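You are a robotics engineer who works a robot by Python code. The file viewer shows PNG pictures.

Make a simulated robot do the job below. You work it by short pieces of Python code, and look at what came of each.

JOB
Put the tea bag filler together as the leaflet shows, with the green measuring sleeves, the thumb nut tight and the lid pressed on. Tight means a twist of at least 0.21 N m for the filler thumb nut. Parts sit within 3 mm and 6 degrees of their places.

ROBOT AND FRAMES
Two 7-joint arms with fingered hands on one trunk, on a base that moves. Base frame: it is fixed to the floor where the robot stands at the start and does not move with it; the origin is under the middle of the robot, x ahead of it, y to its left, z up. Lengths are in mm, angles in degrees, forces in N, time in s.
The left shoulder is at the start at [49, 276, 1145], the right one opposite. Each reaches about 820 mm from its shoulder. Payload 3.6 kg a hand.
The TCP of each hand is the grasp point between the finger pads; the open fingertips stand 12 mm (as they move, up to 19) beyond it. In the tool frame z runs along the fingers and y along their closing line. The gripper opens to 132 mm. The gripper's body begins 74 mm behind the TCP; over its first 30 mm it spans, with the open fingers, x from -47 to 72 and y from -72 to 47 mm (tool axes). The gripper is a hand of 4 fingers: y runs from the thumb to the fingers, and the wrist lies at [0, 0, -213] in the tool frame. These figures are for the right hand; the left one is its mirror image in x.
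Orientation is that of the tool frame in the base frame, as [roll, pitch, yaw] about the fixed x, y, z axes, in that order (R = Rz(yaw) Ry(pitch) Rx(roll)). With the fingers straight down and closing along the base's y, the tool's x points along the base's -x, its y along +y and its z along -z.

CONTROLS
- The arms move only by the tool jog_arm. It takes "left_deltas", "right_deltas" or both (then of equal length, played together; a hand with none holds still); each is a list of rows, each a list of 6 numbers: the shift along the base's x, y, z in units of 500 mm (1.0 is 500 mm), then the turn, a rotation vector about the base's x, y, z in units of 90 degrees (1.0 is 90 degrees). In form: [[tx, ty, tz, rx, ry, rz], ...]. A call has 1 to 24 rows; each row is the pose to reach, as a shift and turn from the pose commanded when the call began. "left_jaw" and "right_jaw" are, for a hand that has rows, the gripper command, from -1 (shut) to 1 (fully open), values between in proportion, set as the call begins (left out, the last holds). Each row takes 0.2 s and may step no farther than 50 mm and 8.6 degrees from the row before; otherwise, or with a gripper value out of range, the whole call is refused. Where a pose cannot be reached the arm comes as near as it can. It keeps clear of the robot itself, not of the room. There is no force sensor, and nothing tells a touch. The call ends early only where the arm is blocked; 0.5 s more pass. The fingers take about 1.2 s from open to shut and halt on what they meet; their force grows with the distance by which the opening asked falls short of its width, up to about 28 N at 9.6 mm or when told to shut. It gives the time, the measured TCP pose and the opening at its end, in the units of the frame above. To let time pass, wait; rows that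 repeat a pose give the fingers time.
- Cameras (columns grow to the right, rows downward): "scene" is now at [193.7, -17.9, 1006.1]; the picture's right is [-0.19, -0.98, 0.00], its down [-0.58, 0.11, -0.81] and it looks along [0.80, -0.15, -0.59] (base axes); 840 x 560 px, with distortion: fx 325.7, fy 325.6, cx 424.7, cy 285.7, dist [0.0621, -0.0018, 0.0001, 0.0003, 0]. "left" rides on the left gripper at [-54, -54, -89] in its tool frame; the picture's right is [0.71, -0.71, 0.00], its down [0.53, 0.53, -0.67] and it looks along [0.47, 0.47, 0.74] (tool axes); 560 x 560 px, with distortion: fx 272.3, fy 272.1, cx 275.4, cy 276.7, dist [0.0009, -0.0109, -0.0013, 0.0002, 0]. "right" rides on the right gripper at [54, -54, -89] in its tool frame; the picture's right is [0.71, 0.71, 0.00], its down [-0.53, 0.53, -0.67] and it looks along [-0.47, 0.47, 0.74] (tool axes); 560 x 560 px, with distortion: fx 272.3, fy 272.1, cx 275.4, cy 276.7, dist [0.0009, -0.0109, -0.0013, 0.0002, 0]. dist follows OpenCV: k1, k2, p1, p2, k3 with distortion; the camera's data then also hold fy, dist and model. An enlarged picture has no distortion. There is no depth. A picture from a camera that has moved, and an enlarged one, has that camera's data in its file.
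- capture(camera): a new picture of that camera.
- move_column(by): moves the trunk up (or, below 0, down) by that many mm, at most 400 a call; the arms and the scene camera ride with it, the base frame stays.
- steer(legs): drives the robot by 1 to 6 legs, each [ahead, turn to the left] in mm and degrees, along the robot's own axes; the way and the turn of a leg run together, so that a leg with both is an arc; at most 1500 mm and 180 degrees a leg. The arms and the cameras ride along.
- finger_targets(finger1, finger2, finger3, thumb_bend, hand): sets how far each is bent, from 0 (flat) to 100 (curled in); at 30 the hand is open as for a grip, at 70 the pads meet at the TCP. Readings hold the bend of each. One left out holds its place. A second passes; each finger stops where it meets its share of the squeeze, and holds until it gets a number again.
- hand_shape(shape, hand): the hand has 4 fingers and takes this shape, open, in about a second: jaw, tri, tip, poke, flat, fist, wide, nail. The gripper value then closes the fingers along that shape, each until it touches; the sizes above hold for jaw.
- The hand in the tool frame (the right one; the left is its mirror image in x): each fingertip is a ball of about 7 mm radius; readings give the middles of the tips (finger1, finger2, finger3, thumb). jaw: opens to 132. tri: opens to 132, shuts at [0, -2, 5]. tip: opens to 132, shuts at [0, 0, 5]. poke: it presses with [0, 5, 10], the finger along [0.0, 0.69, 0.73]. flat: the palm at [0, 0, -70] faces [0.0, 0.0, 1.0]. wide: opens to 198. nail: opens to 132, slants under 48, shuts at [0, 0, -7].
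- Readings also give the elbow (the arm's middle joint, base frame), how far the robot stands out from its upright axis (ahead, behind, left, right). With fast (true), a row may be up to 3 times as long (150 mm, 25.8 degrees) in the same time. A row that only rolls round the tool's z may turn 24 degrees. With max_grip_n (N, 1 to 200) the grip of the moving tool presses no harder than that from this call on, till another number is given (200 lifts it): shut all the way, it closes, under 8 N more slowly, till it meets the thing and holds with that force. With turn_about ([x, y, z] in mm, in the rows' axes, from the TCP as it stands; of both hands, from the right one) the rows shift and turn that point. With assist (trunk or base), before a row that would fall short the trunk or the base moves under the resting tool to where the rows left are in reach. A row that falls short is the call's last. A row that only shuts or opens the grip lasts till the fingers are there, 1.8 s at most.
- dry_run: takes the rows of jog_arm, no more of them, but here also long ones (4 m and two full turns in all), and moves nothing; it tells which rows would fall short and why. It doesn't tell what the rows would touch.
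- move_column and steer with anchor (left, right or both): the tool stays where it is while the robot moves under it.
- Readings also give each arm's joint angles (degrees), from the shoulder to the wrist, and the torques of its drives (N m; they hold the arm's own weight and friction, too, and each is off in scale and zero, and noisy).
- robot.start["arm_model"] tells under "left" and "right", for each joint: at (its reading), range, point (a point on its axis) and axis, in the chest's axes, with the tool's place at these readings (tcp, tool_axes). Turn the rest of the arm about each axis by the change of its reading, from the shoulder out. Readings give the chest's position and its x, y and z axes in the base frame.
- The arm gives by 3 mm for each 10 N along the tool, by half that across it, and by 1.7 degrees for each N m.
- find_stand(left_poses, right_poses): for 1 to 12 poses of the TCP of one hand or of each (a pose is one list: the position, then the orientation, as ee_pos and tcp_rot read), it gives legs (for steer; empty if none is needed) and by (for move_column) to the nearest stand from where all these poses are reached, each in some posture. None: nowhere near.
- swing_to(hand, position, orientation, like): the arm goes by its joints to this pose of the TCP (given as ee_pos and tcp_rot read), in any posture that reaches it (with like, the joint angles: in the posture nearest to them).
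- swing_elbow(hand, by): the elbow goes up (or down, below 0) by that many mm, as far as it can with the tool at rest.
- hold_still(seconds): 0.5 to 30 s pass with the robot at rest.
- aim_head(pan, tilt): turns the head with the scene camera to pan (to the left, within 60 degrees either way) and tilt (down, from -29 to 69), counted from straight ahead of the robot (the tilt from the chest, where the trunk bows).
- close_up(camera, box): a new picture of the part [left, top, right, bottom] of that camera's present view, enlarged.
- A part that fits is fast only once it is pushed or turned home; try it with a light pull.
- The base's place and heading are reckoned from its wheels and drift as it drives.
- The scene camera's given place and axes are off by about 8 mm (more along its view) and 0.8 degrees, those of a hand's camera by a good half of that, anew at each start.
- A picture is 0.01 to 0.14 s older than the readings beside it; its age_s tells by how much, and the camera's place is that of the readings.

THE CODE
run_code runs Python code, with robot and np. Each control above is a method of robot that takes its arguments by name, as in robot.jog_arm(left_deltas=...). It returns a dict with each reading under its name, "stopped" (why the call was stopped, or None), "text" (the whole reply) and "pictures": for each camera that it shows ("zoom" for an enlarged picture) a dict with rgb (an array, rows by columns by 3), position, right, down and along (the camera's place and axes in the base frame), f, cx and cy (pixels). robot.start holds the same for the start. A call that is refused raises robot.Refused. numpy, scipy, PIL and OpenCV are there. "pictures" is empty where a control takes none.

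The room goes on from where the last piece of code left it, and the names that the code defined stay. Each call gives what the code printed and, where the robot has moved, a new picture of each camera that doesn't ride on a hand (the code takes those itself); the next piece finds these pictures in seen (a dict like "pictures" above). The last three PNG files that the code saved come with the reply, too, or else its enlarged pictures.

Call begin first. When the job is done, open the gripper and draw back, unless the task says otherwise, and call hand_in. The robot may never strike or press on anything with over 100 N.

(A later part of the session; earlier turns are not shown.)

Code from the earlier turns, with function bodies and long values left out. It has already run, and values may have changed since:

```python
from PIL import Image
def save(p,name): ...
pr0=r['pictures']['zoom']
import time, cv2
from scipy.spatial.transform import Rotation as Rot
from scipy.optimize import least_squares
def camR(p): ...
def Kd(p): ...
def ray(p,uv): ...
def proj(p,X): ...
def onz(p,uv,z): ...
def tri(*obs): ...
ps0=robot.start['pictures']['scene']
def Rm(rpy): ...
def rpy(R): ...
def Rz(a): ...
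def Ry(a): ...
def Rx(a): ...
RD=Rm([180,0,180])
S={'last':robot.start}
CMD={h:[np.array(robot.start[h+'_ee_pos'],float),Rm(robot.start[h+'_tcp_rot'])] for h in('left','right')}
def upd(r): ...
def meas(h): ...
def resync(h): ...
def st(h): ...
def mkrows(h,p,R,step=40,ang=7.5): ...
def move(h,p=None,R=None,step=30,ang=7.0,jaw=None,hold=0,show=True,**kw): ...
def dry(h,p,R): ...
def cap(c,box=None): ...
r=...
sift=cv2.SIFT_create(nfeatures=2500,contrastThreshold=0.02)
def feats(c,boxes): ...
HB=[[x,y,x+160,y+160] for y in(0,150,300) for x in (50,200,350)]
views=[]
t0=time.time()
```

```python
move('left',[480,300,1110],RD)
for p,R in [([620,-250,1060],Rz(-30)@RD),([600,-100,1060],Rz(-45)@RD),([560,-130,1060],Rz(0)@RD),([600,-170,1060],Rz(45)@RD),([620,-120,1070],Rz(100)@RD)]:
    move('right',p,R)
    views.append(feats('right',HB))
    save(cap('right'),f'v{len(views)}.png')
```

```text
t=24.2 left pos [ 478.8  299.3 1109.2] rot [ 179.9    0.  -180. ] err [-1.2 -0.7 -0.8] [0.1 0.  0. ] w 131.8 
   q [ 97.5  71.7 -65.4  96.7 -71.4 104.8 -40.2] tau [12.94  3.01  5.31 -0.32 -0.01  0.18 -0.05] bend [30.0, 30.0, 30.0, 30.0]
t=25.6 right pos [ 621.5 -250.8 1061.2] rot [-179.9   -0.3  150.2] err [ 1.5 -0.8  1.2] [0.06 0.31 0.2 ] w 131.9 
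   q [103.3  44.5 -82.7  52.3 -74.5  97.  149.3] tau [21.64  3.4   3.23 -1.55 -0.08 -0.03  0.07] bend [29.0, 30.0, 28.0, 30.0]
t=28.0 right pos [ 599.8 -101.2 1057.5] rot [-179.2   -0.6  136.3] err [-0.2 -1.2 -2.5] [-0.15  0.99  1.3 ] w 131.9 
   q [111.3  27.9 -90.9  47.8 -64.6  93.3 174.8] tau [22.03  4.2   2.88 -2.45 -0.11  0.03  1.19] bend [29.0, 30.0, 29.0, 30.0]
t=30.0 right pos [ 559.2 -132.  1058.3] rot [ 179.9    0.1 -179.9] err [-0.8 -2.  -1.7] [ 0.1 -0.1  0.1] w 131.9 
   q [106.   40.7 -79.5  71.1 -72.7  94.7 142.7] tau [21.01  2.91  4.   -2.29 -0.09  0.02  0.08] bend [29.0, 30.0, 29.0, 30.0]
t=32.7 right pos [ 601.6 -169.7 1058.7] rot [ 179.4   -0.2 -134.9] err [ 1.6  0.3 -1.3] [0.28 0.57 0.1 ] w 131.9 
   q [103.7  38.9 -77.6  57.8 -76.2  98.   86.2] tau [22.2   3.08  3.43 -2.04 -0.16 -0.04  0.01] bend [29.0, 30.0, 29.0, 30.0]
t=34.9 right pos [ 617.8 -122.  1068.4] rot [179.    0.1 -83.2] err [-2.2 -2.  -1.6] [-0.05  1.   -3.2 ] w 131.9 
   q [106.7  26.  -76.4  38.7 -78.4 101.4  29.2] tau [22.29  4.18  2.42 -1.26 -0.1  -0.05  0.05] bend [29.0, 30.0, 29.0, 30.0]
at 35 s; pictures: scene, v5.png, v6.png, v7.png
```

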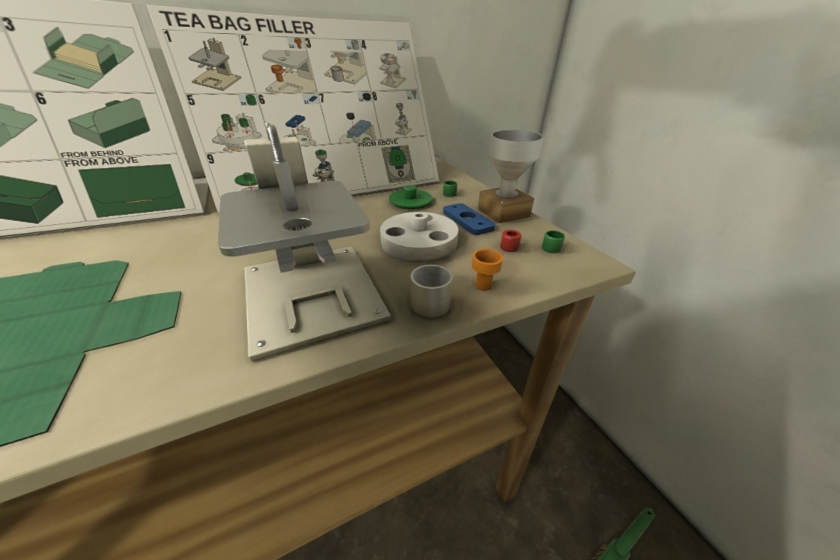

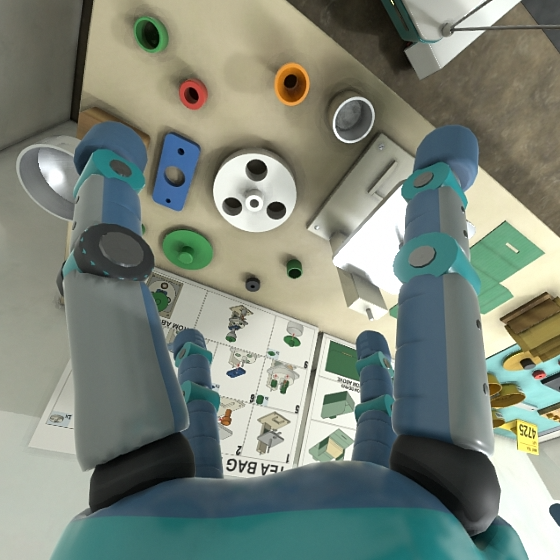

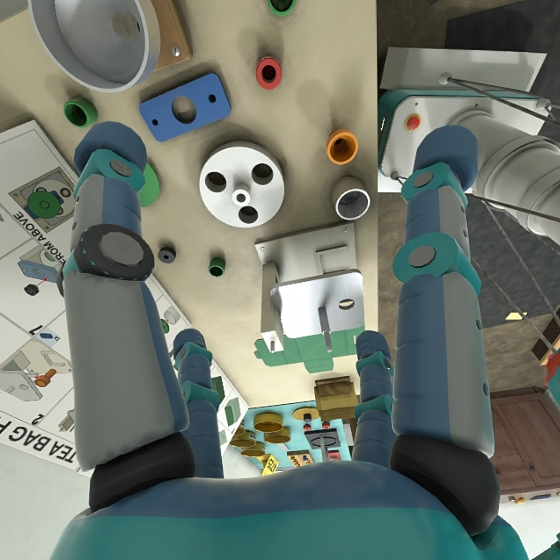

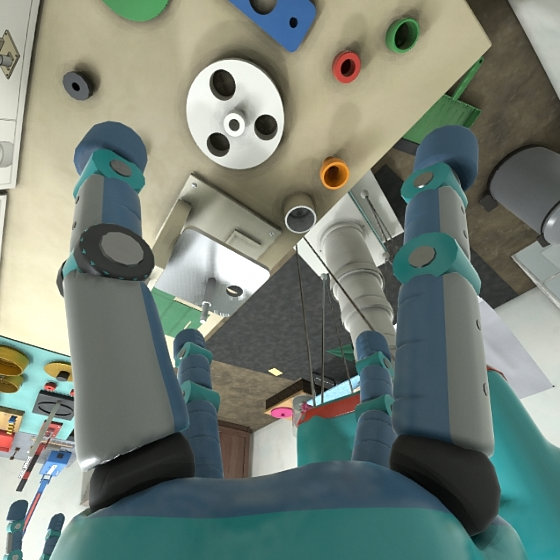

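```python
def settle(t=0.5):
    return upd(robot.hold_still(seconds=t))
for v in views: print([np.round(np.array(i['position'])-v['pos'],1).tolist() for i in v['ims'][:2]])
settle(); st('right')
views[-1]=feats('right',HB)
for p,R in [([680,-120,1060],Rz(170)@RD),([600,-120,1060],Ry(-25)@Rz(60)@RD),([620,-200,1040],Ry(-30)@Rz(0)@RD),([560,-60,1050],Ry(-20)@Rx(-20)@Rz(-10)@RD),([520,-200,1000],Ry(-15)@Rx(15)@Rz(10)@RD)]:
    print(dry('right',p,R).split('\n')[0])
    move('right',p,R,show=False); settle(); st('right')
    views.append(feats('right',HB))
    save(cap('right'),f'v{len(views)}.png')
```

```text
[[0.0, 0.0, 0.0], [0.0, 0.0, 0.0]]
[[0.0, 0.0, 0.0], [0.0, 0.0, 0.0]]
[[0.0, 0.0, 0.0], [0.0, 0.0, 0.0]]
[[0.0, 0.0, 0.0], [0.0, 0.0, 0.0]]
[[0.0, 0.0, 0.0], [0.0, 0.0, 0.0]]
[[0.0, 0.0, 0.0], [0.0, 0.0, 0.0]]
[[0.0, 0.0, 0.0], [0.0, 0.0, 0.0]]
t=35.4 right pos [ 618.  -122.1 1068.4] rot [178.9   0.1 -83.4] err [-2.  -2.1 -1.6] [-0.06  1.1  -3.4 ] w 131.9 
   q [106.7  25.9 -76.4  38.5 -78.4 101.4  29.1] tau [23.34  3.59  2.27 -1.28 -0.1  -0.06  0.04] bend [29.0, 30.0, 29.0, 30.0]
right hand would fall short: row 1 (row 1: the arm is stretched; short by 60.0 mm and 67.0 degrees; no clear posture reaches the last pose from here; it does with the base 100.0 mm ahead and 0.0 to the left and the trunk moved by 150.0; it does with the tool turned by [16.0, -26.0, 0.0] degrees about the base axes; with assist the robot looks for a place from which the rows are in reach)
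t=36.4 right pos [ 619.4 -122.6 1067.4] rot [178.7  -0.3 -81.3] err [-60.6  -2.6   7.4] [ -1.2    0.77 -71.3 ] w 131.9 
   q [106.9  25.1 -76.6  37.3 -78.7 101.7  26.6] tau [22.52  4.07  2.2  -1.51 -0.17 -0.05  0.01] bend [29.0, 30.0, 29.0, 30.0]
every row is in reach
t=40.9 right pos [ 537.8 -124.6 1066.3] rot [175.2  24.5 168.4] err [-62.2  -4.6   6.3] [ 29.73   0.01 -63.97] w 131.9 
   q [ 98.2  48.7 -66.5 102.7 -99.4  91.2 175.1] tau [18.62  3.17  4.78 -1.74 -0.24 -0.13  3.86] bend [29.0, 30.0, 29.0, 30.0]
right hand would fall short: row 1 (row 1: joint 6, 7 at its end (1 is at the shoulder); short by 64.0 mm and 46.0 degrees; another posture of the arm reaches the last pose; with assist the robot looks for a place from which the rows are in reach)
t=43.1 right pos [ 544.7 -143.5 1062.7] rot [167.8  23.6 153.1] err [-75.3  56.5  22.7] [ 12.14   3.69 -21.29] w 131.9 
   q [  73.6   32.9  -31.2  103.9 -125.4  117.4  175.1] tau [19.1   2.82  3.93  0.31 -0.29 -0.1   4.09] bend [29.0, 30.0, 29.0, 30.0]
right hand would fall short: row 1 (row 1: joint 6, 7 at its end (1 is at the shoulder); short by 153.0 mm and 24.0 degrees; another posture of the arm reaches the last pose; with assist the robot looks for a place from which the rows are in reach)
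t=43.9 right pos [ 544.7 -143.5 1062.6] rot [167.8  23.6 153.1] err [-15.3 -83.5  12.6] [24.56 -8.74 -5.12] w 131.9 
   q [  73.6   32.9  -31.2  103.9 -125.4  117.4  175.1] tau [19.12  2.6   3.6   0.63 -0.32 -0.21  4.1 ] bend [29.0, 30.0, 29.0, 30.0]
every row is in reach
t=46.9 right pos [ 504.2 -282.6 1013.4] rot [142.6  10.2 175.1] err [-15.8 -82.6  13.4] [24.18  8.15 -8.76] w 131.9 
   q [ 41.9  51.5  -2.3 102.8 -89.6  99.  132.4] tau [15.09  5.84  3.32  1.43  0.12 -0.35 -0.01] bend [29.0, 30.0, 29.0, 30.0]
at 47 s; pictures: scene, v10.png, v11.png, v12.png
```

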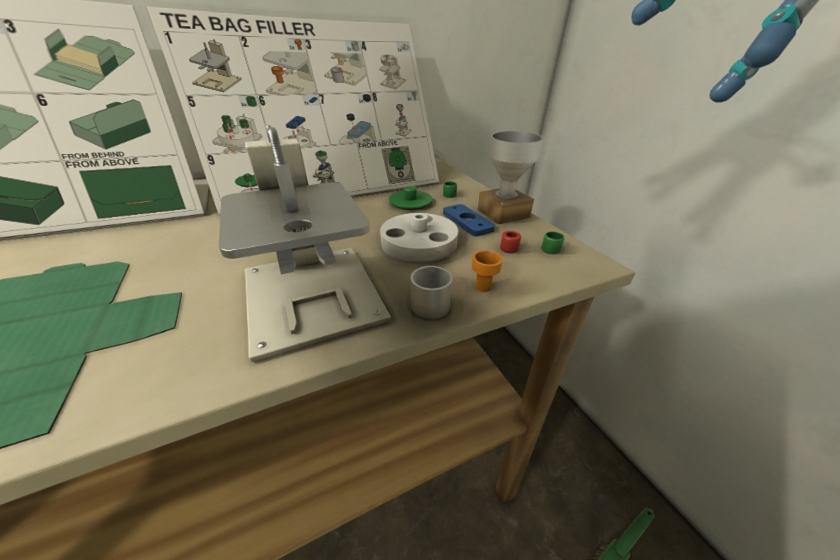

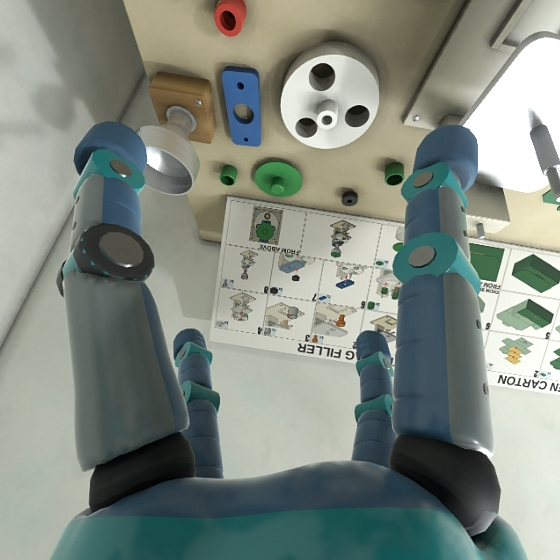

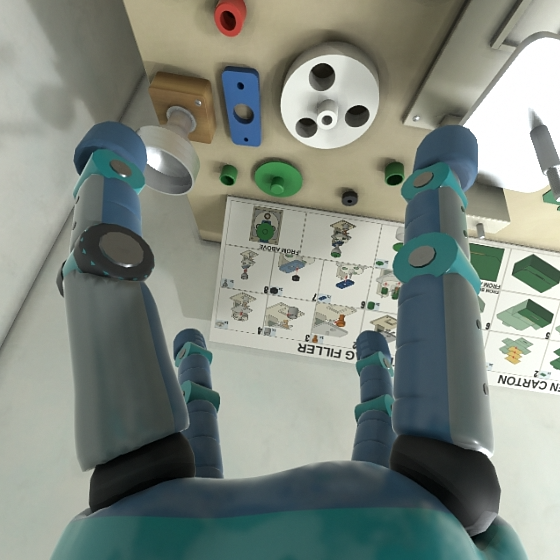

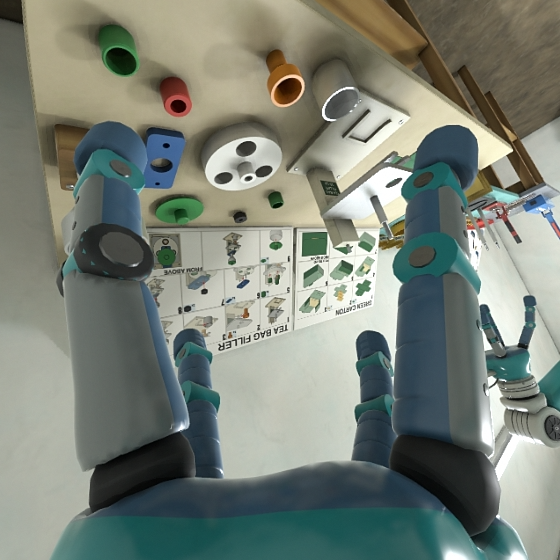

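```python
resync('right')
class Bad(Exception): pass
def rows_to(h,wps,step=30,ang=7.0):
    p0,R0=CMD[h]; out=[]; pc,Rc=p0,R0
    for p,R in wps:
        p=np.array(p,float); d=p-pc; rv=Rot.from_matrix(R@Rc.T).as_rotvec(degrees=True)
        n=max(1,int(np.ceil(max(np.linalg.norm(d)/step,np.linalg.norm(rv)/ang)-1e-6)))
        for i in range(1,n+1): out.append((pc+d*i/n,Rot.from_rotvec(rv*i/n,degrees=True).as_matrix()@Rc))
        pc,Rc=p,R
    return out
def enc(h,poses):
    p0,R0=CMD[h]
    return [[float(x) for x in np.r_[(p-p0)/500,Rot.from_matrix(R@R0.T).as_rotvec(degrees=True)/90]] for p,R in poses]
def path(h,wps,step=30,ang=7.0,jaw=None,hold=0,show=True,tol=(5,2.5),check=True,**kw):
    poses=rows_to(h,wps,step,ang); poses+= [poses[-1]]*hold
    if check:
        sub=poses if len(poses)<=24 else [poses[i] for i in np.unique(np.linspace(0,len(poses)-1,24).round().astype(int))]
        t=robot.dry_run(**{h+'_deltas':enc(h,sub)})['text']
        if 'every row is in reach' not in t: raise Bad('dry: '+t)
    for i in range(0,len(poses),20):
        ch=poses[i:i+20]; a={h+'_deltas':enc(h,ch)}
        if jaw is not None and i==0: a[h+'_jaw']=float(jaw)
        r=upd(robot.jog_arm(**a,**kw)); CMD[h]=[ch[-1][0].copy(),ch[-1][1].copy()]
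        p,R=meas(h); e=np.linalg.norm(p-CMD[h][0]); ea=np.degrees(Rot.from_matrix(R@CMD[h][1].T).magnitude())
        if r.get('stopped') or 'short' in r['text'] or e>tol[0] or ea>tol[1]:
            st(h); print(r['text'][:400])
            if r.get('stopped') or 'short' in r['text']: resync(h)
            raise Bad('move fell short')
    if show: st(h)
    return r
def move(h,p=None,R=None,**kw):
    return path(h,[(CMD[h][0] if p is None else p,CMD[h][1] if R is None else R)],**kw)
def rel(h,d,**kw): return move(h,CMD[h][0]+np.array(d,float),**kw)
SB=[[x,y,x+210,y+140] for y in(0,130,260) for x in (0,200,400)]
views.append(feats('scene',SB))
del views[10]
print(len(views),[len(v['N']) for v in views])
import pickle
def match(a,b,gate=0.04):
    m=cv2.BFMatcher().knnMatch(a['D'],b['D'],k=2)
    m=np.array([(x.queryIdx,x.trainIdx) for x,y in m if x.distance<0.75*y.distance])
    if len(m)==0: return m
    va=np.c_[a['N'][m[:,0]],np.ones(len(m))]@a['R'].T; vb=np.c_[b['N'][m[:,1]],np.ones(len(m))]@b['R'].T
    va/=np.linalg.norm(va,axis=1)[:,None];vb/=np.linalg.norm(vb,axis=1)[:,None]
    w=b['pos']-a['pos']; c=(va*vb).sum(1); d1=va@w; d2=vb@w
    s=(d1-c*d2)/(1-c*c+1e-12); t=(c*d1-d2)/(1-c*c+1e-12)
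    Xa=a['pos']+va*s[:,None];Xb=b['pos']+vb*t[:,None];X=(Xa+Xb)/2
    ok=(s>170)&(t>170)&(s<1500)&(t<1500)&(np.linalg.norm(Xa-Xb,axis=1)<gate*np.minimum(s,t))&(X[:,2]>700)&(X[:,0]>400)&(c<0.998)
    return m[ok]
M={}
for i in range(len(views)):
    for j in range(i+1,len(views)):
        M[i,j]=match(views[i],views[j])
print(np.array([[len(M.get((i,j),[])) for j in range(len(views))] for i in range(len(views))]))
```

```text
12 [2007, 1898, 1208, 1465, 1579, 1569, 1668, 1643, 1917, 1893, 2505, 3265]
[[  0 209  44 148 190  30   9   7 329 259 275 192]
 [  0   0  43 161 268  59   7  10 352 300 272 173]
 [  0   0   0 256  84  27   0   1 173 180 125 182]
 [  0   0   0   0 113  37   5   4 233 260 145 238]
 [  0   0   0   0   0  40  10   9 231 146 181 109]
 [  0   0   0   0   0   0  14  12  29  21  28   7]
 [  0   0   0   0   0   0   0   0   5   5   5   2]
 [  0   0   0   0   0   0   0   0   4   7   4   1]
 [  0   0   0   0   0   0   0   0   0   0 329 258]
 [  0   0   0   0   0   0   0   0   0   0 303 256]
 [  0   0   0   0   0   0   0   0   0   0   0 135]
 [  0   0   0   0   0   0   0   0   0   0   0   0]]
at 47 s; pictures: 206_zoom.png, 207_zoom.png, 208_zoom.png
```

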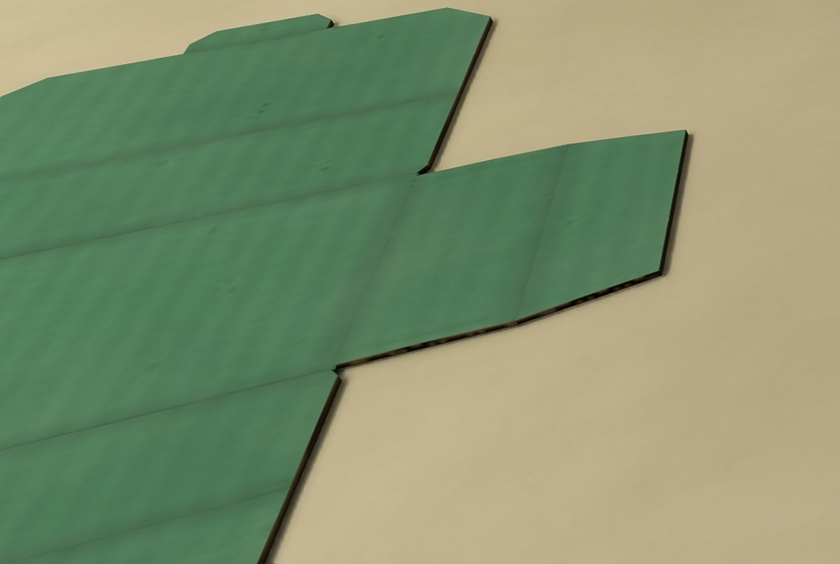

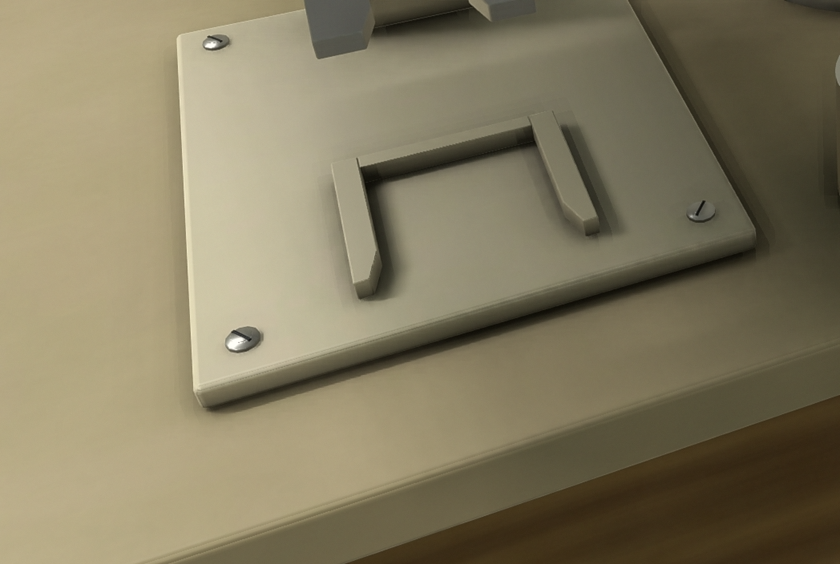

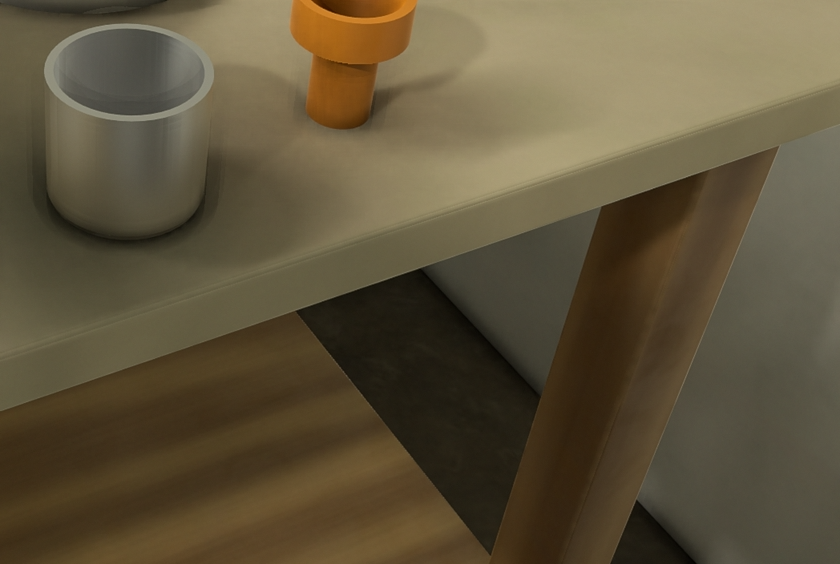

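```python
from scipy.sparse import lil_matrix
def tracks(views,M):
    par={}
    def find(x):
        while par.setdefault(x,x)!=x:
            par[x]=par[par[x]];x=par[x]
        return x
    for (i,j),m in M.items():
        for a,b in m: par[find((i,int(a)))]=find((j,int(b)))
    g={}
    for x in list(par): g.setdefault(find(x),[]).append(x)
    T=[]
    for t in g.values():
        d={}
        bad=False
        for i,a in t:
            n=views[i]['N'][a]
            if i in d and np.linalg.norm(d[i]-n)>0.003: bad=True
            d[i]=n
        if not bad and len(d)>=2: T.append(d)
    return T
def triN(cams,d):
    A=np.zeros((3,3));b=np.zeros(3)
    for i,n in d.items():
        o,R=cams[i]; v=R@np.r_[n,1];v/=np.linalg.norm(v);Mx=np.eye(3)-np.outer(v,v);A+=Mx;b+=Mx@o
    return np.linalg.solve(A,b)
CT=['right','left','scene']
def BA(views,T,sp=0.6,sa=0.15,sig=0.0007,x0=None,nfev=40,fs=1e-4):
    nv=len(views)
    vi=np.array([i for d in T for i in d]);pi=np.array([k for k,d in enumerate(T) for i in d]);N=np.array([n for d in T for n in d.values()])
    ct=np.array([CT.index(v['cam']) for v in views])
    P0=np.array([v['pos'] for v in views]);R0=np.array([v['R'] for v in views])
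    def cams(x):
        C=x[:21].reshape(3,7);V=x[21:].reshape(nv,6)
        Rc=Rot.from_rotvec(C[:,3:6],degrees=True).as_matrix();Rv=Rot.from_rotvec(V[:,3:],degrees=True).as_matrix()
        P=P0+np.einsum('nij,nj->ni',R0,C[ct,:3])+V[:,:3]; R=Rv@R0@Rc[ct]
        return P,R,1+C[ct,6]
    def pts(P,R,f):
        v=np.einsum('nij,nj->ni',R[vi],np.c_[N/f[vi,None],np.ones(len(N))]);v/=np.linalg.norm(v,axis=1)[:,None]
        Mx=np.eye(3)-v[:,:,None]*v[:,None,:]
        A=np.zeros((len(T),3,3));b=np.zeros((len(T),3));np.add.at(A,pi,Mx);np.add.at(b,pi,np.einsum('nij,nj->ni',Mx,P[vi]))
        return np.linalg.solve(A,b[:,:,None])[:,:,0]
    def rep(x):
        P,R,f=cams(x);X=pts(P,R,f)
        c=np.einsum('nji,nj->ni',R[vi],X[pi]-P[vi]); return (c[:,:2]/c[:,2:]*f[vi,None]-N),X
    def res(x):
        e=rep(x)[0]/sig; n2=(e**2).sum(1,keepdims=True); w=np.sqrt(np.log1p(n2/4)*4/(n2+1e-12))
        C=x[:21].reshape(3,7);V=x[21:].reshape(nv,6)
        return np.r_[(e*w).ravel()*0.5,(C/np.array([6,6,6,.8,.8,.8,fs])).ravel(),(V/np.array([sp]*3+[sa]*3)).ravel()]
    x=np.zeros(21+6*nv)
    if x0 is not None: x[:min(len(x0),len(x))]=x0[:len(x)]
    s=least_squares(res,x,x_scale=np.r_[np.tile([1,1,1,.1,.1,.1,.001],3),np.tile([1,1,1,.1,.1,.1],nv)],max_nfev=nfev)
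    e,X=rep(s.x); en=np.linalg.norm(e,axis=1)
    mx=np.zeros(len(T));np.maximum.at(mx,pi,en)
    cov=np.linalg.inv(s.jac.T@s.jac)
    return s.x,X,mx,en,cams(s.x),np.sqrt(np.diag(cov))
T=tracks(views,M);print(len(T))
t0=time.time()
x,X,mx,en,cm,sd=BA(views,T,sig=0.004,nfev=15)
T2=[t for t,m in zip(T,mx) if m<0.005]
x,X,mx,en,cm,sd=BA(views,T2,x0=x,nfev=25)
print(time.time()-t0,len(T2),np.median(en)*950)
print(x[:21].reshape(3,7));print(sd[:21].reshape(3,7));print(x[21:].reshape(-1,6))
```

```text
1477
13.860042333602905 1289 0.1862198754647072
[[-3.22 -4.08 -1.6   0.19  0.34  0.05  0.  ]
 [-0.   -0.   -0.    0.    0.   -0.    0.  ]
 [-6.88 -7.65  6.9  -0.54 -0.13 -0.71 -0.  ]]
[[0.47 0.78 0.93 0.08 0.11 0.1  0.  ]
 [6.   6.   6.   0.8  0.8  0.8  0.  ]
 [1.64 1.61 1.63 0.2  0.2  0.19 0.  ]]
[[ 0.06  0.04 -0.06  0.   -0.11  0.03]
 [-0.13  0.35 -0.56 -0.06 -0.03 -0.04]
 [ 0.61 -0.71 -0.2   0.08 -0.07 -0.11]
 [-0.68 -0.03  0.31  0.02  0.15  0.04]
 [-0.46 -0.42  0.75 -0.03  0.02  0.08]
 [ 0.53  0.56 -0.44  0.01 -0.02  0.02]
 [ 0.06 -0.4   0.48 -0.07  0.03 -0.01]
 [-0.25 -0.07  0.35 -0.03  0.13 -0.02]
 [-0.3   0.56 -0.2  -0.08  0.02  0.04]
 [ 0.46  0.05 -0.14 -0.05 -0.01  0.02]
 [-0.01  0.01 -0.3   0.01  0.04 -0.07]
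 [ 0.11  0.05  0.02 -0.01  0.02  0.02]]
at 47 s; pictures: none, as the robot has not moved
```

```python
CAL={c:x[:21].reshape(3,7)[i].copy() for i,c in enumerate(CT)}
def setpose(p,pos,R):
    q=dict(p);q['position']=np.array(pos);q['right'],q['down'],q['along']=R.T;q['fixed']=True;return q
def fix(p):
    if p.get('fixed'): return p
    c=CAL[p['cam']];R=camR(p)
    q=setpose(p,np.array(p['position'])+R@c[:3],R@Rot.from_rotvec(c[3:6],degrees=True).as_matrix()); q['raw']=(np.array(p['position']),R); return q
def mosaic(ims):
    f=ims[0]['f']
    x0=min(-i['cx']/i['f'] for i in ims)*f;y0=min(-i['cy']/i['f'] for i in ims)*f
    x1=max((i['rgb'].shape[1]-i['cx'])/i['f'] for i in ims)*f;y1=max((i['rgb'].shape[0]-i['cy'])/i['f'] for i in ims)*f
    W,H=int(x1-x0)+1,int(y1-y0)+1;out=np.zeros((H,W,3),np.uint8)
    for i in ims:
        s=f/i['f'];A=np.array([[s,0,-x0-s*i['cx']],[0,s,-y0-s*i['cy']]])
        w=cv2.warpAffine(i['rgb'],A,(W,H),flags=cv2.INTER_CUBIC);m=np.zeros(i['rgb'].shape[:2],np.uint8);m[3:-3,3:-3]=255
        m=cv2.warpAffine(m,A,(W,H),flags=cv2.INTER_NEAREST)>0;out[m]=w[m]
    q=dict(ims[-1]);q.update(rgb=out,f=f,cx=-x0,cy=-y0);return q
VP=[setpose(mosaic(v['ims']),cm[0][i],cm[1][i]) for i,v in enumerate(views)]
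def look(p,X,size=60,px=400,up=(0,0,1)):
    "virtual camera from the same place, centred on X, 'size' mm wide"
    X=np.array(X,float);a=X-p['position'];d=np.linalg.norm(a);a/=d
    up=np.array(up,float)
    r=np.cross(a,up);r/=np.linalg.norm(r);dn=np.cross(a,r);R=np.array([r,dn,a]).T;f=px*d/size
    uu,vv=np.meshgrid(np.arange(px),np.arange(px));c=(px-1)/2
    D=np.stack([(uu-c)/f,(vv-c)/f,np.ones_like(uu,float)],-1).reshape(-1,3)@R.T@camR(p)
    K,ds=Kd(p)
    if np.any(ds): uv=cv2.projectPoints(D,np.zeros(3),np.zeros(3),K,ds)[0][:,0]
    else: uv=D[:,:2]/D[:,2:]*p['f']+[p['cx'],p['cy']]
    uv=uv.reshape(px,px,2).astype(np.float32)
    q={'rgb':cv2.remap(p['rgb'],uv[...,0],uv[...,1],cv2.INTER_CUBIC),'f':f,'cx':c,'cy':c,'cam':p.get('cam')}
    return setpose(q,p['position'],R)
def circ(c,r,n=72,R=None):
    a=np.linspace(0,2*np.pi,n,endpoint=False);P=np.c_[r*np.cos(a),r*np.sin(a),0*a]
    return np.array(c)+(P if R is None else P@R.T)
def draw(p,curves=(),pts=(),col=(255,0,255)):
    im=np.ascontiguousarray(p['rgb']).copy()
    for C in curves:
        for u in proj(p,C): 
            if np.all(np.abs(u)<5000): cv2.circle(im,(int(round(u[0]*16)),int(round(u[1]*16))),10,col,-1,cv2.LINE_AA,4)
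    for P in pts:
        u=proj(p,P)[0]; cv2.drawMarker(im,(int(round(u[0])),int(round(u[1]))),(255,255,0),cv2.MARKER_CROSS,9,1)
    return im
def sheet(ims,name,cols=3):
    ims=[i['rgb'] if isinstance(i,dict) else i for i in ims]
    h=max(i.shape[0] for i in ims);w=max(i.shape[1] for i in ims);rows=(len(ims)+cols-1)//cols
    o=np.zeros((rows*h,min(cols,len(ims))*w,3),np.uint8)
    for k,i in enumerate(ims): o[k//cols*h:k//cols*h+i.shape[0],k%cols*w:k%cols*w+i.shape[1]]=i
    Image.fromarray(o).save(name)
from scipy.ndimage import map_coordinates,gaussian_filter
def edgepts(p,C,Tn,w):
    "C 3D points, Tn 3D tangents, search +-w px along the image normal"
    if 'blur' not in p: p['blur']=gaussian_filter(p['rgb'].astype(np.float32),(0.8,0.8,0))
    u=proj(p,C);t=proj(p,C+Tn*0.1)-u;t/=np.linalg.norm(t,axis=1)[:,None]+1e-12;n=np.c_[t[:,1],-t[:,0]]
    s=np.arange(-w-1,w+1.01,0.25);Q=u[:,None]+n[:,None]*s[None,:,None]
    I=np.stack([map_coordinates(p['blur'][...,k],[Q[...,1],Q[...,0]],order=1,cval=np.nan) for k in range(3)],-1)
    g=np.linalg.norm(I[:,8:]-I[:,:-8],axis=-1);ss=s[4:-4]
    bad=np.isnan(g).any(1);g=np.nan_to_num(g)
    k=(g*np.exp(-0.5*(ss/(w*0.9))**2)).argmax(1);gi=g[np.arange(len(k)),k]
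    off=np.array([ (lambda sl:(ss[sl]*np.maximum(g[i,sl]-0.6*gi[i],0)).sum()/(np.maximum(g[i,sl]-0.6*gi[i],0).sum()+1e-9))(slice(max(0,k[i]-6),k[i]+7)) for i in range(len(k))])
    ok=(~bad)&(gi>8)&(k>0)&(k<len(ss)-1)
    return u+n*off[:,None],n,ok
def fitcirc(ps,c,r,ws=(2.5,1.5,0.8,0.6),fixz=False,fixr=False,sel=None,tilt=False,R0=None,pr=True):
    x=np.r_[c,r,0,0].astype(float);x00=x.copy();a=np.linspace(0,2*np.pi,90,endpoint=False)
    U=np.c_[np.cos(a),np.sin(a),0*a];Tn=np.c_[-np.sin(a),np.cos(a),0*a]
    R0=np.eye(3) if R0 is None else R0
    RR=lambda x:Rot.from_rotvec([x[4],x[5],0],degrees=True).as_matrix()@R0
    for w in ws:
        obs=[]
        for p in ps:
            sc=p['f']/np.linalg.norm(x[:3]-p['position'])
            C=x[:3]+x[3]*U@RR(x).T
            e,n,ok=edgepts(p,C,Tn@RR(x).T,max(2,w*sc))
            if sel is not None:
                d=p['position']-x[:3];d[2]=0;d/=np.linalg.norm(d);ok&=sel(U@d,p,a)
            obs.append((p,e[ok],n[ok],ok,sc))
        def res(x):
            o=[((proj(p,x[:3]+x[3]*U[ok]@RR(x).T)-e)*n).sum(1)/sc for p,e,n,ok,sc in obs if ok.any()]
            return np.r_[np.concatenate(o),(x[2]-x00[2])*(100 if fixz else 0),(x[3]-x00[3])*(100 if fixr else 0),x[4:]*(0 if tilt else 100)]
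        s=least_squares(res,x,loss='cauchy',f_scale=0.15);x=s.x
    e=np.abs(s.fun[:-4])
    if pr: print('circle',x if tilt else x[:4],'n',len(e),'med',round(float(np.median(e)),3),'inl',round(float((e<0.3).mean()),2))
    return x if tilt else x[:4]
g={'hub':[641,-92,809],'cup':[492,-77,801],'spout':[519,-150,804],'g1':[591,-280,785]}
VP0=setpose(pr0,cm[0][0],cm[1][0]); pss=dict(ps0);pss['cam']='scene';pss=fix(pss)
G={}
for n,a,b in [('hub',(421.5,217),(276,249)),('cup',(431.5,278),(408,159)),('spout',(486.5,258),(335,125)),('g1',(553.5,236),(169,70)),('red',(511,235),(209,128)),('hopper',(516,137),(75,245)),('knob',(410.5,188.5),(169,317)),('spindle',(271.5,130),(499,365)),('deckhole',(298,227),(501,284)),('sFL',(262,345),(522,230)),('sFR',(377,313),(443,179)),('sBR',(346,255),(353,276)),('bridge',(469,219),(168,214))]:
    G[n],e=tri((pss,a),(VP0,b));print(n,G[n],e)
sheet([look(VP[i],[540,50,850],260,500) for i in [1,4,5,6,10,11]],'a.png')
```

```text
hub [639.91 -89.22 806.11] [0.54 0.54]
cup [490.05 -75.38 802.57] [1.32 1.32]
spout [ 517.96 -148.02  803.93] [1.81 1.81]
g1 [ 592.3  -277.67  783.39] [2.1 2.1]
red [ 605.01 -218.19  783.34] [2.35 2.35]
hopper [ 724.96 -255.17  888.04] [2.84 2.84]
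knob [801.65 -96.4  789.36] [0.97 0.97]
spindle [525.9   59.28 945.15] [0.13 0.13]
deckhole [490.47  49.76 872.88] [0.46 0.46]
sFL [450.68  98.53 770.88] [0.53 0.53]
sFR [479.88 -13.   769.5 ] [1.25 1.25]
sBR [618.06  23.73 765.84] [0.16 0.16]
bridge [ 706.52 -183.02  766.8 ] [0.97 0.97]
at 47 s; pictures: a.png
```

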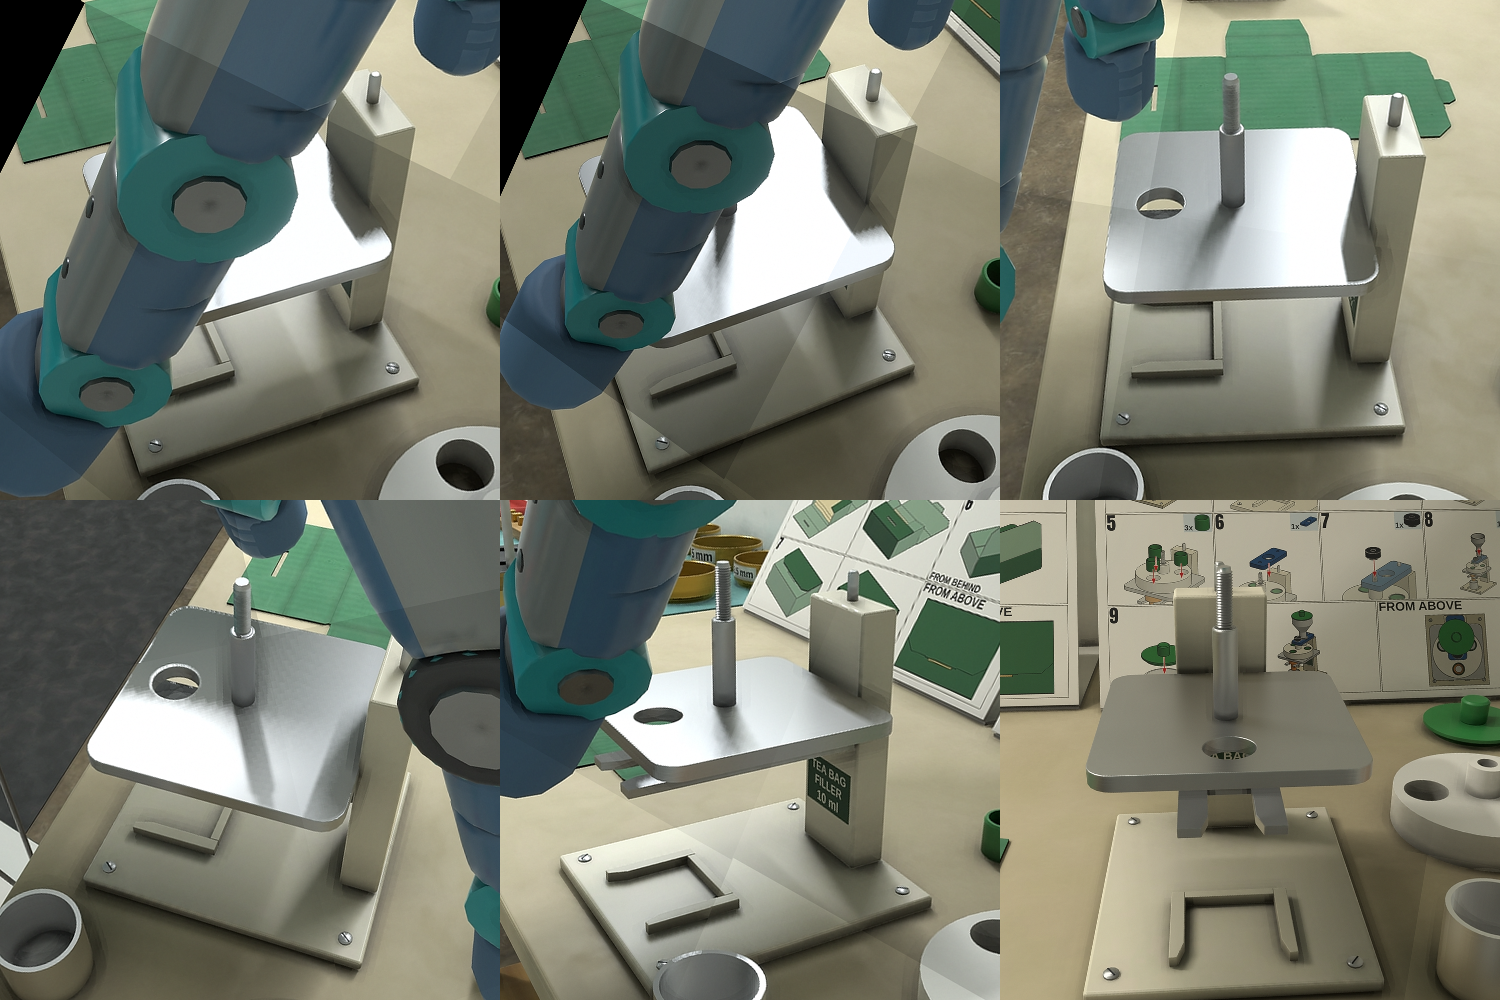

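```python
H=[VP[i] for i in [0,1,4,5,6,7]]
Cc={}
Cc['cup']=fitcirc(H,G['cup'],23)
Cc['spout']=fitcirc(H,G['spout'],17.5)
Cc['hub']=fitcirc(H,G['hub'],11.5)
Cc['g1']=fitcirc([VP[i] for i in [0,1,4,6,7,10]],G['g1'],13)
ims=[]
for n in ['cup','spout','hub','g1']:
    for i in [1,4,6,10,11]:
        q=look(VP[i],Cc[n][:3]-[0,0,10],80,300); ims.append(draw(q,[circ(Cc[n][:3],Cc[n][3])]))
sheet(ims,'a.png',5)
```

```text
circle [491.35 -74.64 802.95  21.77] n 502 med 0.276 inl 0.53
circle [ 518.02 -148.33  804.81   16.55] n 430 med 0.283 inl 0.53
circle [640.6  -89.45 802.96  12.09] n 405 med 0.308 inl 0.48
circle [ 592.53 -277.05  784.35   12.91] n 454 med 0.307 inl 0.49
at 47 s; pictures: a.png
```

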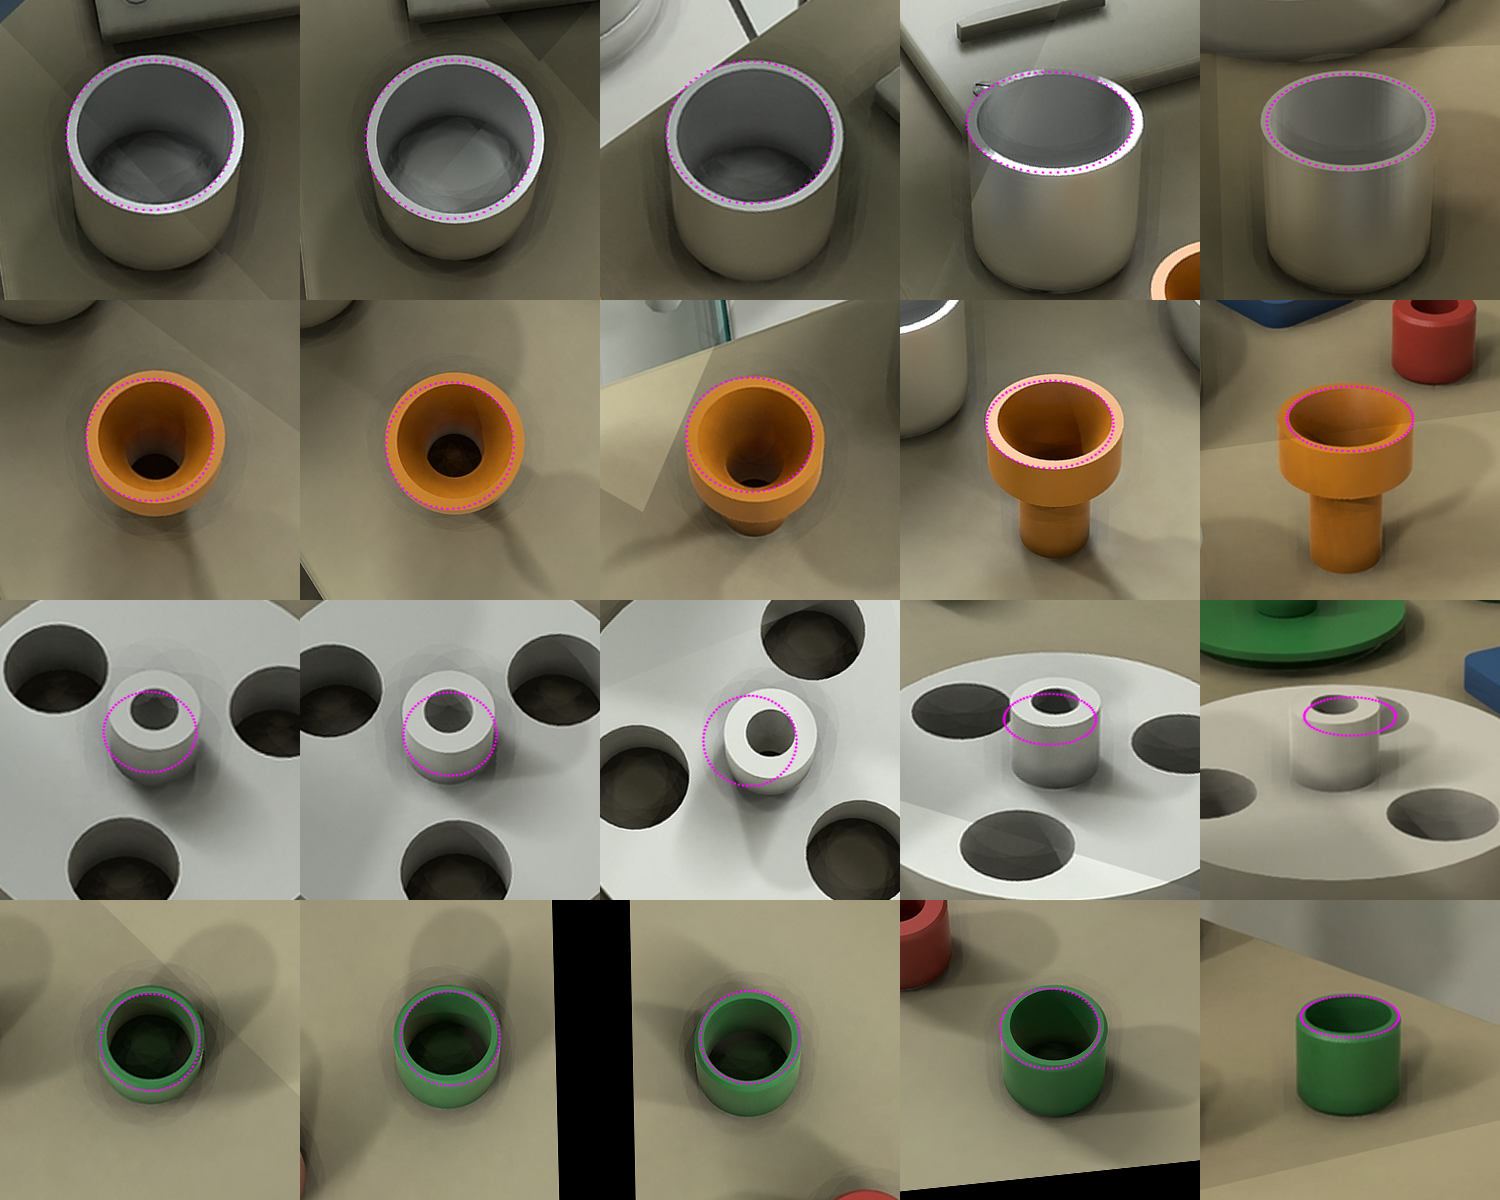

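```python
def ortho(p,c,size,res=0.15,R=None):
    n=int(size/res)|1;s=(np.arange(n)-n//2)*res;xx,yy=np.meshgrid(s,s)
    L=np.c_[xx.ravel(),yy.ravel(),0*xx.ravel()]
    P=np.array(c[:3])+(L if R is None else L@R.T)
    D=(P-p['position'])@camR(p);K,ds=Kd(p)
    if np.any(ds): uv=cv2.projectPoints(D,np.zeros(3),np.zeros(3),K,ds)[0][:,0]
    else: uv=D[:,:2]/D[:,2:]*p['f']+[p['cx'],p['cy']]
    uv=uv.reshape(n,n,2).astype(np.float32)
    return cv2.remap(p['rgb'],uv[...,0],uv[...,1],cv2.INTER_CUBIC)
def hough(p,c,radii,search=5,res=0.15,R=None,arc=None):
    im=ortho(p,c,2*(max(radii)+search+2),res,R).astype(np.float32);n=im.shape[0]
    im=gaussian_filter(np.log(im+15),(1.5,1.5,0));gy,gx=np.gradient(im,axis=(0,1))
    Jxx=(gx*gx).sum(-1);Jyy=(gy*gy).sum(-1);Jxy=(gx*gy).sum(-1);m=np.sqrt(Jxx+Jyy)+1e-6
    w=np.tanh(m/0.03)/m**2
    A=(Jxx-Jyy)*w;B=2*Jxy*w;Cm=np.tanh(m/0.03)
    k=int(max(radii)/res)+6;s=np.arange(-k,k+1)*res;xx,yy=np.meshgrid(s,s);rr=np.hypot(xx,yy);th=np.arctan2(yy,xx)
    ring=sum(np.exp(-0.5*((rr-r)/res)**2) for r in radii)
    if arc is not None: ring=ring*arc(th)
    ring=(ring/ring.sum()).astype(np.float32)
    sc=cv2.filter2D(A.astype(np.float32),-1,(ring*np.cos(2*th)).astype(np.float32))+cv2.filter2D(B.astype(np.float32),-1,(ring*np.sin(2*th)).astype(np.float32))
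    h=int(search/res);c0=n//2;sub=sc[c0-h:c0+h+1,c0-h:c0+h+1];j,i=np.unravel_index(sub.argmax(),sub.shape);j+=c0-h;i+=c0-h
    dx=(sc[j,i-1]-sc[j,i+1])/(2*(sc[j,i-1]-2*sc[j,i]+sc[j,i+1])-1e-12);dy=(sc[j-1,i]-sc[j+1,i])/(2*(sc[j-1,i]-2*sc[j,i]+sc[j+1,i])-1e-12)
    L=np.array([(i+np.clip(dx,-1,1)-c0)*res,(j+np.clip(dy,-1,1)-c0)*res,0])
    return np.array(c[:3])+(L if R is None else R@L),float(sc[j,i])
def profile(ps,c,rmax,res=0.1):
    out=0
    for p in ps:
        im=np.log(ortho(p,c,2*rmax+2,res).astype(np.float32)+15);n=im.shape[0]
        pol=cv2.warpPolar(im,(int(rmax/res),180),(n//2,n//2),rmax/res,cv2.INTER_LINEAR)
        g=np.linalg.norm(np.gradient(gaussian_filter(pol,(1,1.5,0)),axis=1),axis=-1);out=out+np.tanh(g/0.02).mean(0)/len(ps)
    from scipy.signal import find_peaks
    k,_=find_peaks(out,prominence=0.08);return [(round(i*res,2),round(float(out[i]),2)) for i in k]
OBS={}
def locate(name,idx,c,radii,search=5,ps=None,pr=True):
    c=np.array(c,float);ps=ps or [VP[i] for i in idx]
    for it in range(3):
        o=[(p,)+hough(p,c,radii,search if it==0 else min(search,3)) for p in ps]
        best=max(s for _,_,s in o);use=[k for k,(p,P,s) in enumerate(o) if s>0.5*best]
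        while True:
            X,e=tri(*[(o[k][0],proj(o[k][0],o[k][1])[0]) for k in use])
            if e.max()>1.5 and len(use)>3: use.pop(int(e.argmax()))
            else: break
        c=X
    if idx is not None: OBS[name]={idx[k]:(lambda d:d[:2]/d[2])((o[k][1]-ps[k]['position'])@camR(ps[k])) for k in use}
    if pr: print(name,c,'views',[idx[k] for k in use] if idx else use,'res',e,'sc',np.array([o[k][2] for k in use]),'\n    radii',profile([ps[k] for k in use],c,max(radii)+8))
    G[name]=c;return c
al=list(range(12))
locate('cup',al,[491,-74,803],[20.5,23])
locate('spout',al,[518.5,-147.5,805],[15,18])
locate('hub',al,[641,-87,808],[6.4,12])
locate('g1',al,[592.5,-277,785],[11.3,13]);
```

```text
cup [492.76 -74.23 802.69] views [0, 1, 2, 3, 4, 5, 6, 7, 8, 10, 11] res [0.07 0.09 0.28 0.41 0.1  0.05 0.31 0.32 0.21 0.04 0.42] sc [0.98 0.99 0.99 0.51 0.99 0.99 0.98 0.98 0.59 0.87 0.94] 
    radii [(np.float64(0.3), 0.38), (np.float64(20.5), 0.89), (np.float64(23.0), 0.88)]
spout [ 519.58 -147.59  804.76] views [0, 1, 2, 3, 4, 5, 6, 7, 10, 11] res [0.13 0.06 0.28 0.51 0.12 0.05 0.43 0.32 0.07 0.35] sc [0.99 0.98 0.99 0.98 0.98 0.98 0.97 0.97 0.99 0.89] 
    radii [(np.float64(14.9), 0.95), (np.float64(18.1), 0.97)]
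hub [644.81 -85.89 805.09] views [0, 1, 2, 3, 4, 5, 6, 7, 8, 9, 10, 11] res [0.05 0.06 0.13 0.27 0.05 0.04 0.34 0.2  0.17 0.16 0.11 0.32] sc [0.91 0.95 0.98 0.95 0.97 0.98 0.98 0.99 0.95 0.96 0.94 0.71] 
    radii [(np.float64(6.4), 0.98), (np.float64(12.0), 0.92)]
g1 [ 593.8  -277.27  784.77] views [0, 1, 2, 3, 4, 6, 7, 10, 11] res [0.18 0.27 0.32 0.55 0.15 0.58 0.28 0.2  0.39] sc [0.9  0.87 0.86 0.59 0.86 0.91 0.89 0.91 0.91] 
    radii [(np.float64(11.4), 0.95), (np.float64(13.0), 0.78)]
at 47 s; pictures: none, as the robot has not moved
```

```python
def profile(ps,c,rmax,res=0.1):
    out=0
    for p in ps:
        im=np.log(ortho(p,c,2*rmax+2,res).astype(np.float32)+15);n=im.shape[0]
        pol=cv2.warpPolar(im,(int(rmax/res),180),(n//2,n//2),rmax/res,cv2.INTER_LINEAR+cv2.WARP_FILL_OUTLIERS)
        g=np.linalg.norm(np.gradient(gaussian_filter(pol,(1,1.5,0)),axis=1),axis=-1);out=out+np.tanh(g/0.02).mean(0)/len(ps)
    from scipy.signal import find_peaks
    k,_=find_peaks(out,prominence=0.08);return [(round(float(i*res),2),round(float(out[i]),2)) for i in k]
TZ=760
for n,uv,z in [('g2',(319,335),785),('g3',(100,287),785),('nut',(257,354),778),('rh1',(280,209),785),('rh2',(242,252),785),('rh3',(302,257),785),('b1',(183,186),770),('b2',(155,243),770),('bridge',(168,214),770),('knob',(169,317),790),('hopper',(75,245),888),('pin',(430,403),935)]:
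    G[n]=onz(VP0,uv,z);print(n,G[n])
locate('g2',al,G['g2'],[11.4,13],8);locate('g3',al,G['g3'],[11.4,13],8)
for n in ['rh1','rh2','rh3']: locate(n,al,G[n],[14],6)
locate('rotor',al,[644.8,-85.9,785],[55],4)
locate('bridge',al,G['bridge'],[13],6);locate('b1',al,G['b1'],[4],5);locate('b2',al,G['b2'],[3.5],5)
locate('nut',al,G['nut'],[3.5,12],6)
locate('deckhole',al,G['deckhole'],[12.5],5)
locate('hopper',[0,2,3,5,8,9,11],G['hopper'],[36,38],6)
locate('red',al,G['red'],[7.5,13],6)
im=ortho(VP[1],[650,-100,765],560,0.5);Image.fromarray(im.transpose(1,0,2)[::-1,::-1]).save('a.png')
```

```text
g2 [695.9  54.2 785. ]
g3 [ 825.12 -180.48  785.  ]
nut [777.33  30.15 778.  ]
rh1 [ 612.82 -111.7   785.  ]
rh2 [ 676.95 -101.03  785.  ]
rh3 [635.32 -50.31 785.  ]
b1 [ 670.02 -193.76  770.  ]
b2 [ 743.46 -169.41  770.  ]
bridge [ 705.57 -183.21  770.  ]
knob [800.43 -97.75 790.  ]
hopper [ 722.67 -257.58  888.  ]
pin [600.11  74.76 935.  ]
g2 [701.51  61.06 784.59] views [0, 1, 3, 4, 5, 8, 9, 10] res [0.03 0.1  0.12 0.02 0.09 0.04 0.02 0.11] sc [0.93 0.97 0.97 0.97 0.94 0.97 0.97 0.94] 
    radii [(1.5, 0.57), (11.3, 1.0), (13.1, 0.97)]
g3 [ 829.87 -179.01  784.98] views [0, 1, 2, 3, 5, 8, 9, 11] res [0.2  0.07 0.12 0.08 0.02 0.06 0.1  0.26] sc [0.54 0.94 0.95 0.94 0.95 0.94 0.95 0.85] 
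    radii [(0.2, 0.57), (11.3, 0.98), (12.9, 0.9)]
rh1 [ 616.19 -109.57  784.64] views [0, 1, 2, 3, 4, 5, 6, 7, 8, 9, 10, 11] res [0.3  0.58 0.73 0.68 0.72 0.6  0.39 0.74 0.54 0.55 0.47 0.1 ] sc [0.86 0.79 0.79 0.71 0.79 0.8  0.78 0.76 0.71 0.71 0.81 0.84] 
    radii [(0.3, 0.51), (8.9, 0.52), (14.6, 0.98)]
rh2 [679.58 -99.11 785.6 ] views [0, 1, 2, 3, 4, 5, 6, 7, 8, 9, 10] res [0.21 0.31 0.28 0.25 0.4  0.9  0.28 0.36 0.48 0.52 0.1 ] sc [0.88 0.83 0.79 0.75 0.78 0.77 0.79 0.79 0.72 0.74 0.84] 
    radii [(0.3, 0.52), (14.4, 0.98)]
rh3 [638.47 -49.05 784.91] views [0, 1, 3, 4, 5, 6, 7, 8, 9, 10, 11] res [0.76 0.6  0.29 0.56 0.58 0.66 0.44 0.44 0.37 0.43 0.41] sc [0.87 0.83 0.79 0.79 0.76 0.75 0.74 0.79 0.76 0.91 0.88] 
    radii [(0.3, 0.54), (14.6, 0.98)]
rotor [647.17 -89.57 784.71] views [0, 3, 4, 5, 6, 7, 8, 9, 10, 11] res [0.83 0.39 0.32 1.22 0.68 0.63 0.13 0.83 0.33 0.37] sc [0.35 0.31 0.31 0.28 0.38 0.37 0.32 0.3  0.31 0.33] 
    radii [(10.7, 0.47), (55.1, 0.38), (62.2, 0.45)]
bridge [ 707.04 -181.19  769.31] views [0, 1, 2, 3, 4, 5, 8, 9, 10, 11] res [0.01 0.62 0.44 0.97 0.98 1.35 0.28 0.19 0.56 0.77] sc [0.7  0.72 0.74 0.71 0.71 0.74 0.67 0.67 0.63 0.44] 
    radii [(13.2, 0.77)]
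b1 [ 672.63 -192.57  770.98] views [0, 1, 2, 3, 4, 5, 6, 7, 8, 9, 10, 11] res [0.09 0.12 0.23 0.36 0.08 0.08 0.64 0.43 0.31 0.33 0.18 0.34] sc [0.95 0.91 0.9  0.84 0.86 0.91 0.96 0.97 0.85 0.83 0.92 0.95] 
    radii [(4.3, 0.99)]
b2 [ 745.83 -167.98  770.95] views [0, 1, 2, 3, 4, 5, 8, 9, 10, 11] res [0.06 0.06 0.15 0.14 0.08 0.05 0.14 0.17 0.04 0.2 ] sc [0.98 0.99 0.99 0.99 0.99 0.99 0.99 0.99 0.99 0.99] 
    radii [(3.3, 1.0)]
nut [783.22  32.85 778.22] views [0, 1, 4, 5, 6, 9] res [0.99 0.09 0.52 0.92 0.47 0.31] sc [0.57 0.51 0.43 0.41 0.31 0.44] 
    radii [(3.4, 0.86), (13.7, 0.8)]
deckhole [493.19  50.89 872.77] views [3, 5, 6, 7, 10, 11] res [0.26 0.03 0.07 0.33 0.2  0.48] sc [0.53 0.92 0.94 0.93 0.97 0.68] 
    radii [(5.5, 0.48), (12.4, 0.88)]
hopper [ 731.3  -254.65  888.4 ] views [0, 2, 3, 8, 9, 11] res [0.75 0.27 1.27 0.94 1.1  1.04] sc [0.57 0.44 0.29 0.34 0.33 0.45] 
    radii [(37.3, 0.61)]
red [ 606.45 -217.04  784.93] views [0, 1, 2, 3, 4, 5, 6, 7, 8, 9, 10, 11] res [0.12 0.04 0.35 0.4  0.05 0.1  0.56 0.34 0.5  0.39 0.28 0.53] sc [0.91 0.86 0.86 0.77 0.78 0.84 0.8  0.8  0.54 0.79 0.9  0.91] 
    radii [(7.7, 0.95), (13.3, 0.8)]
at 47 s; pictures: a.png
```

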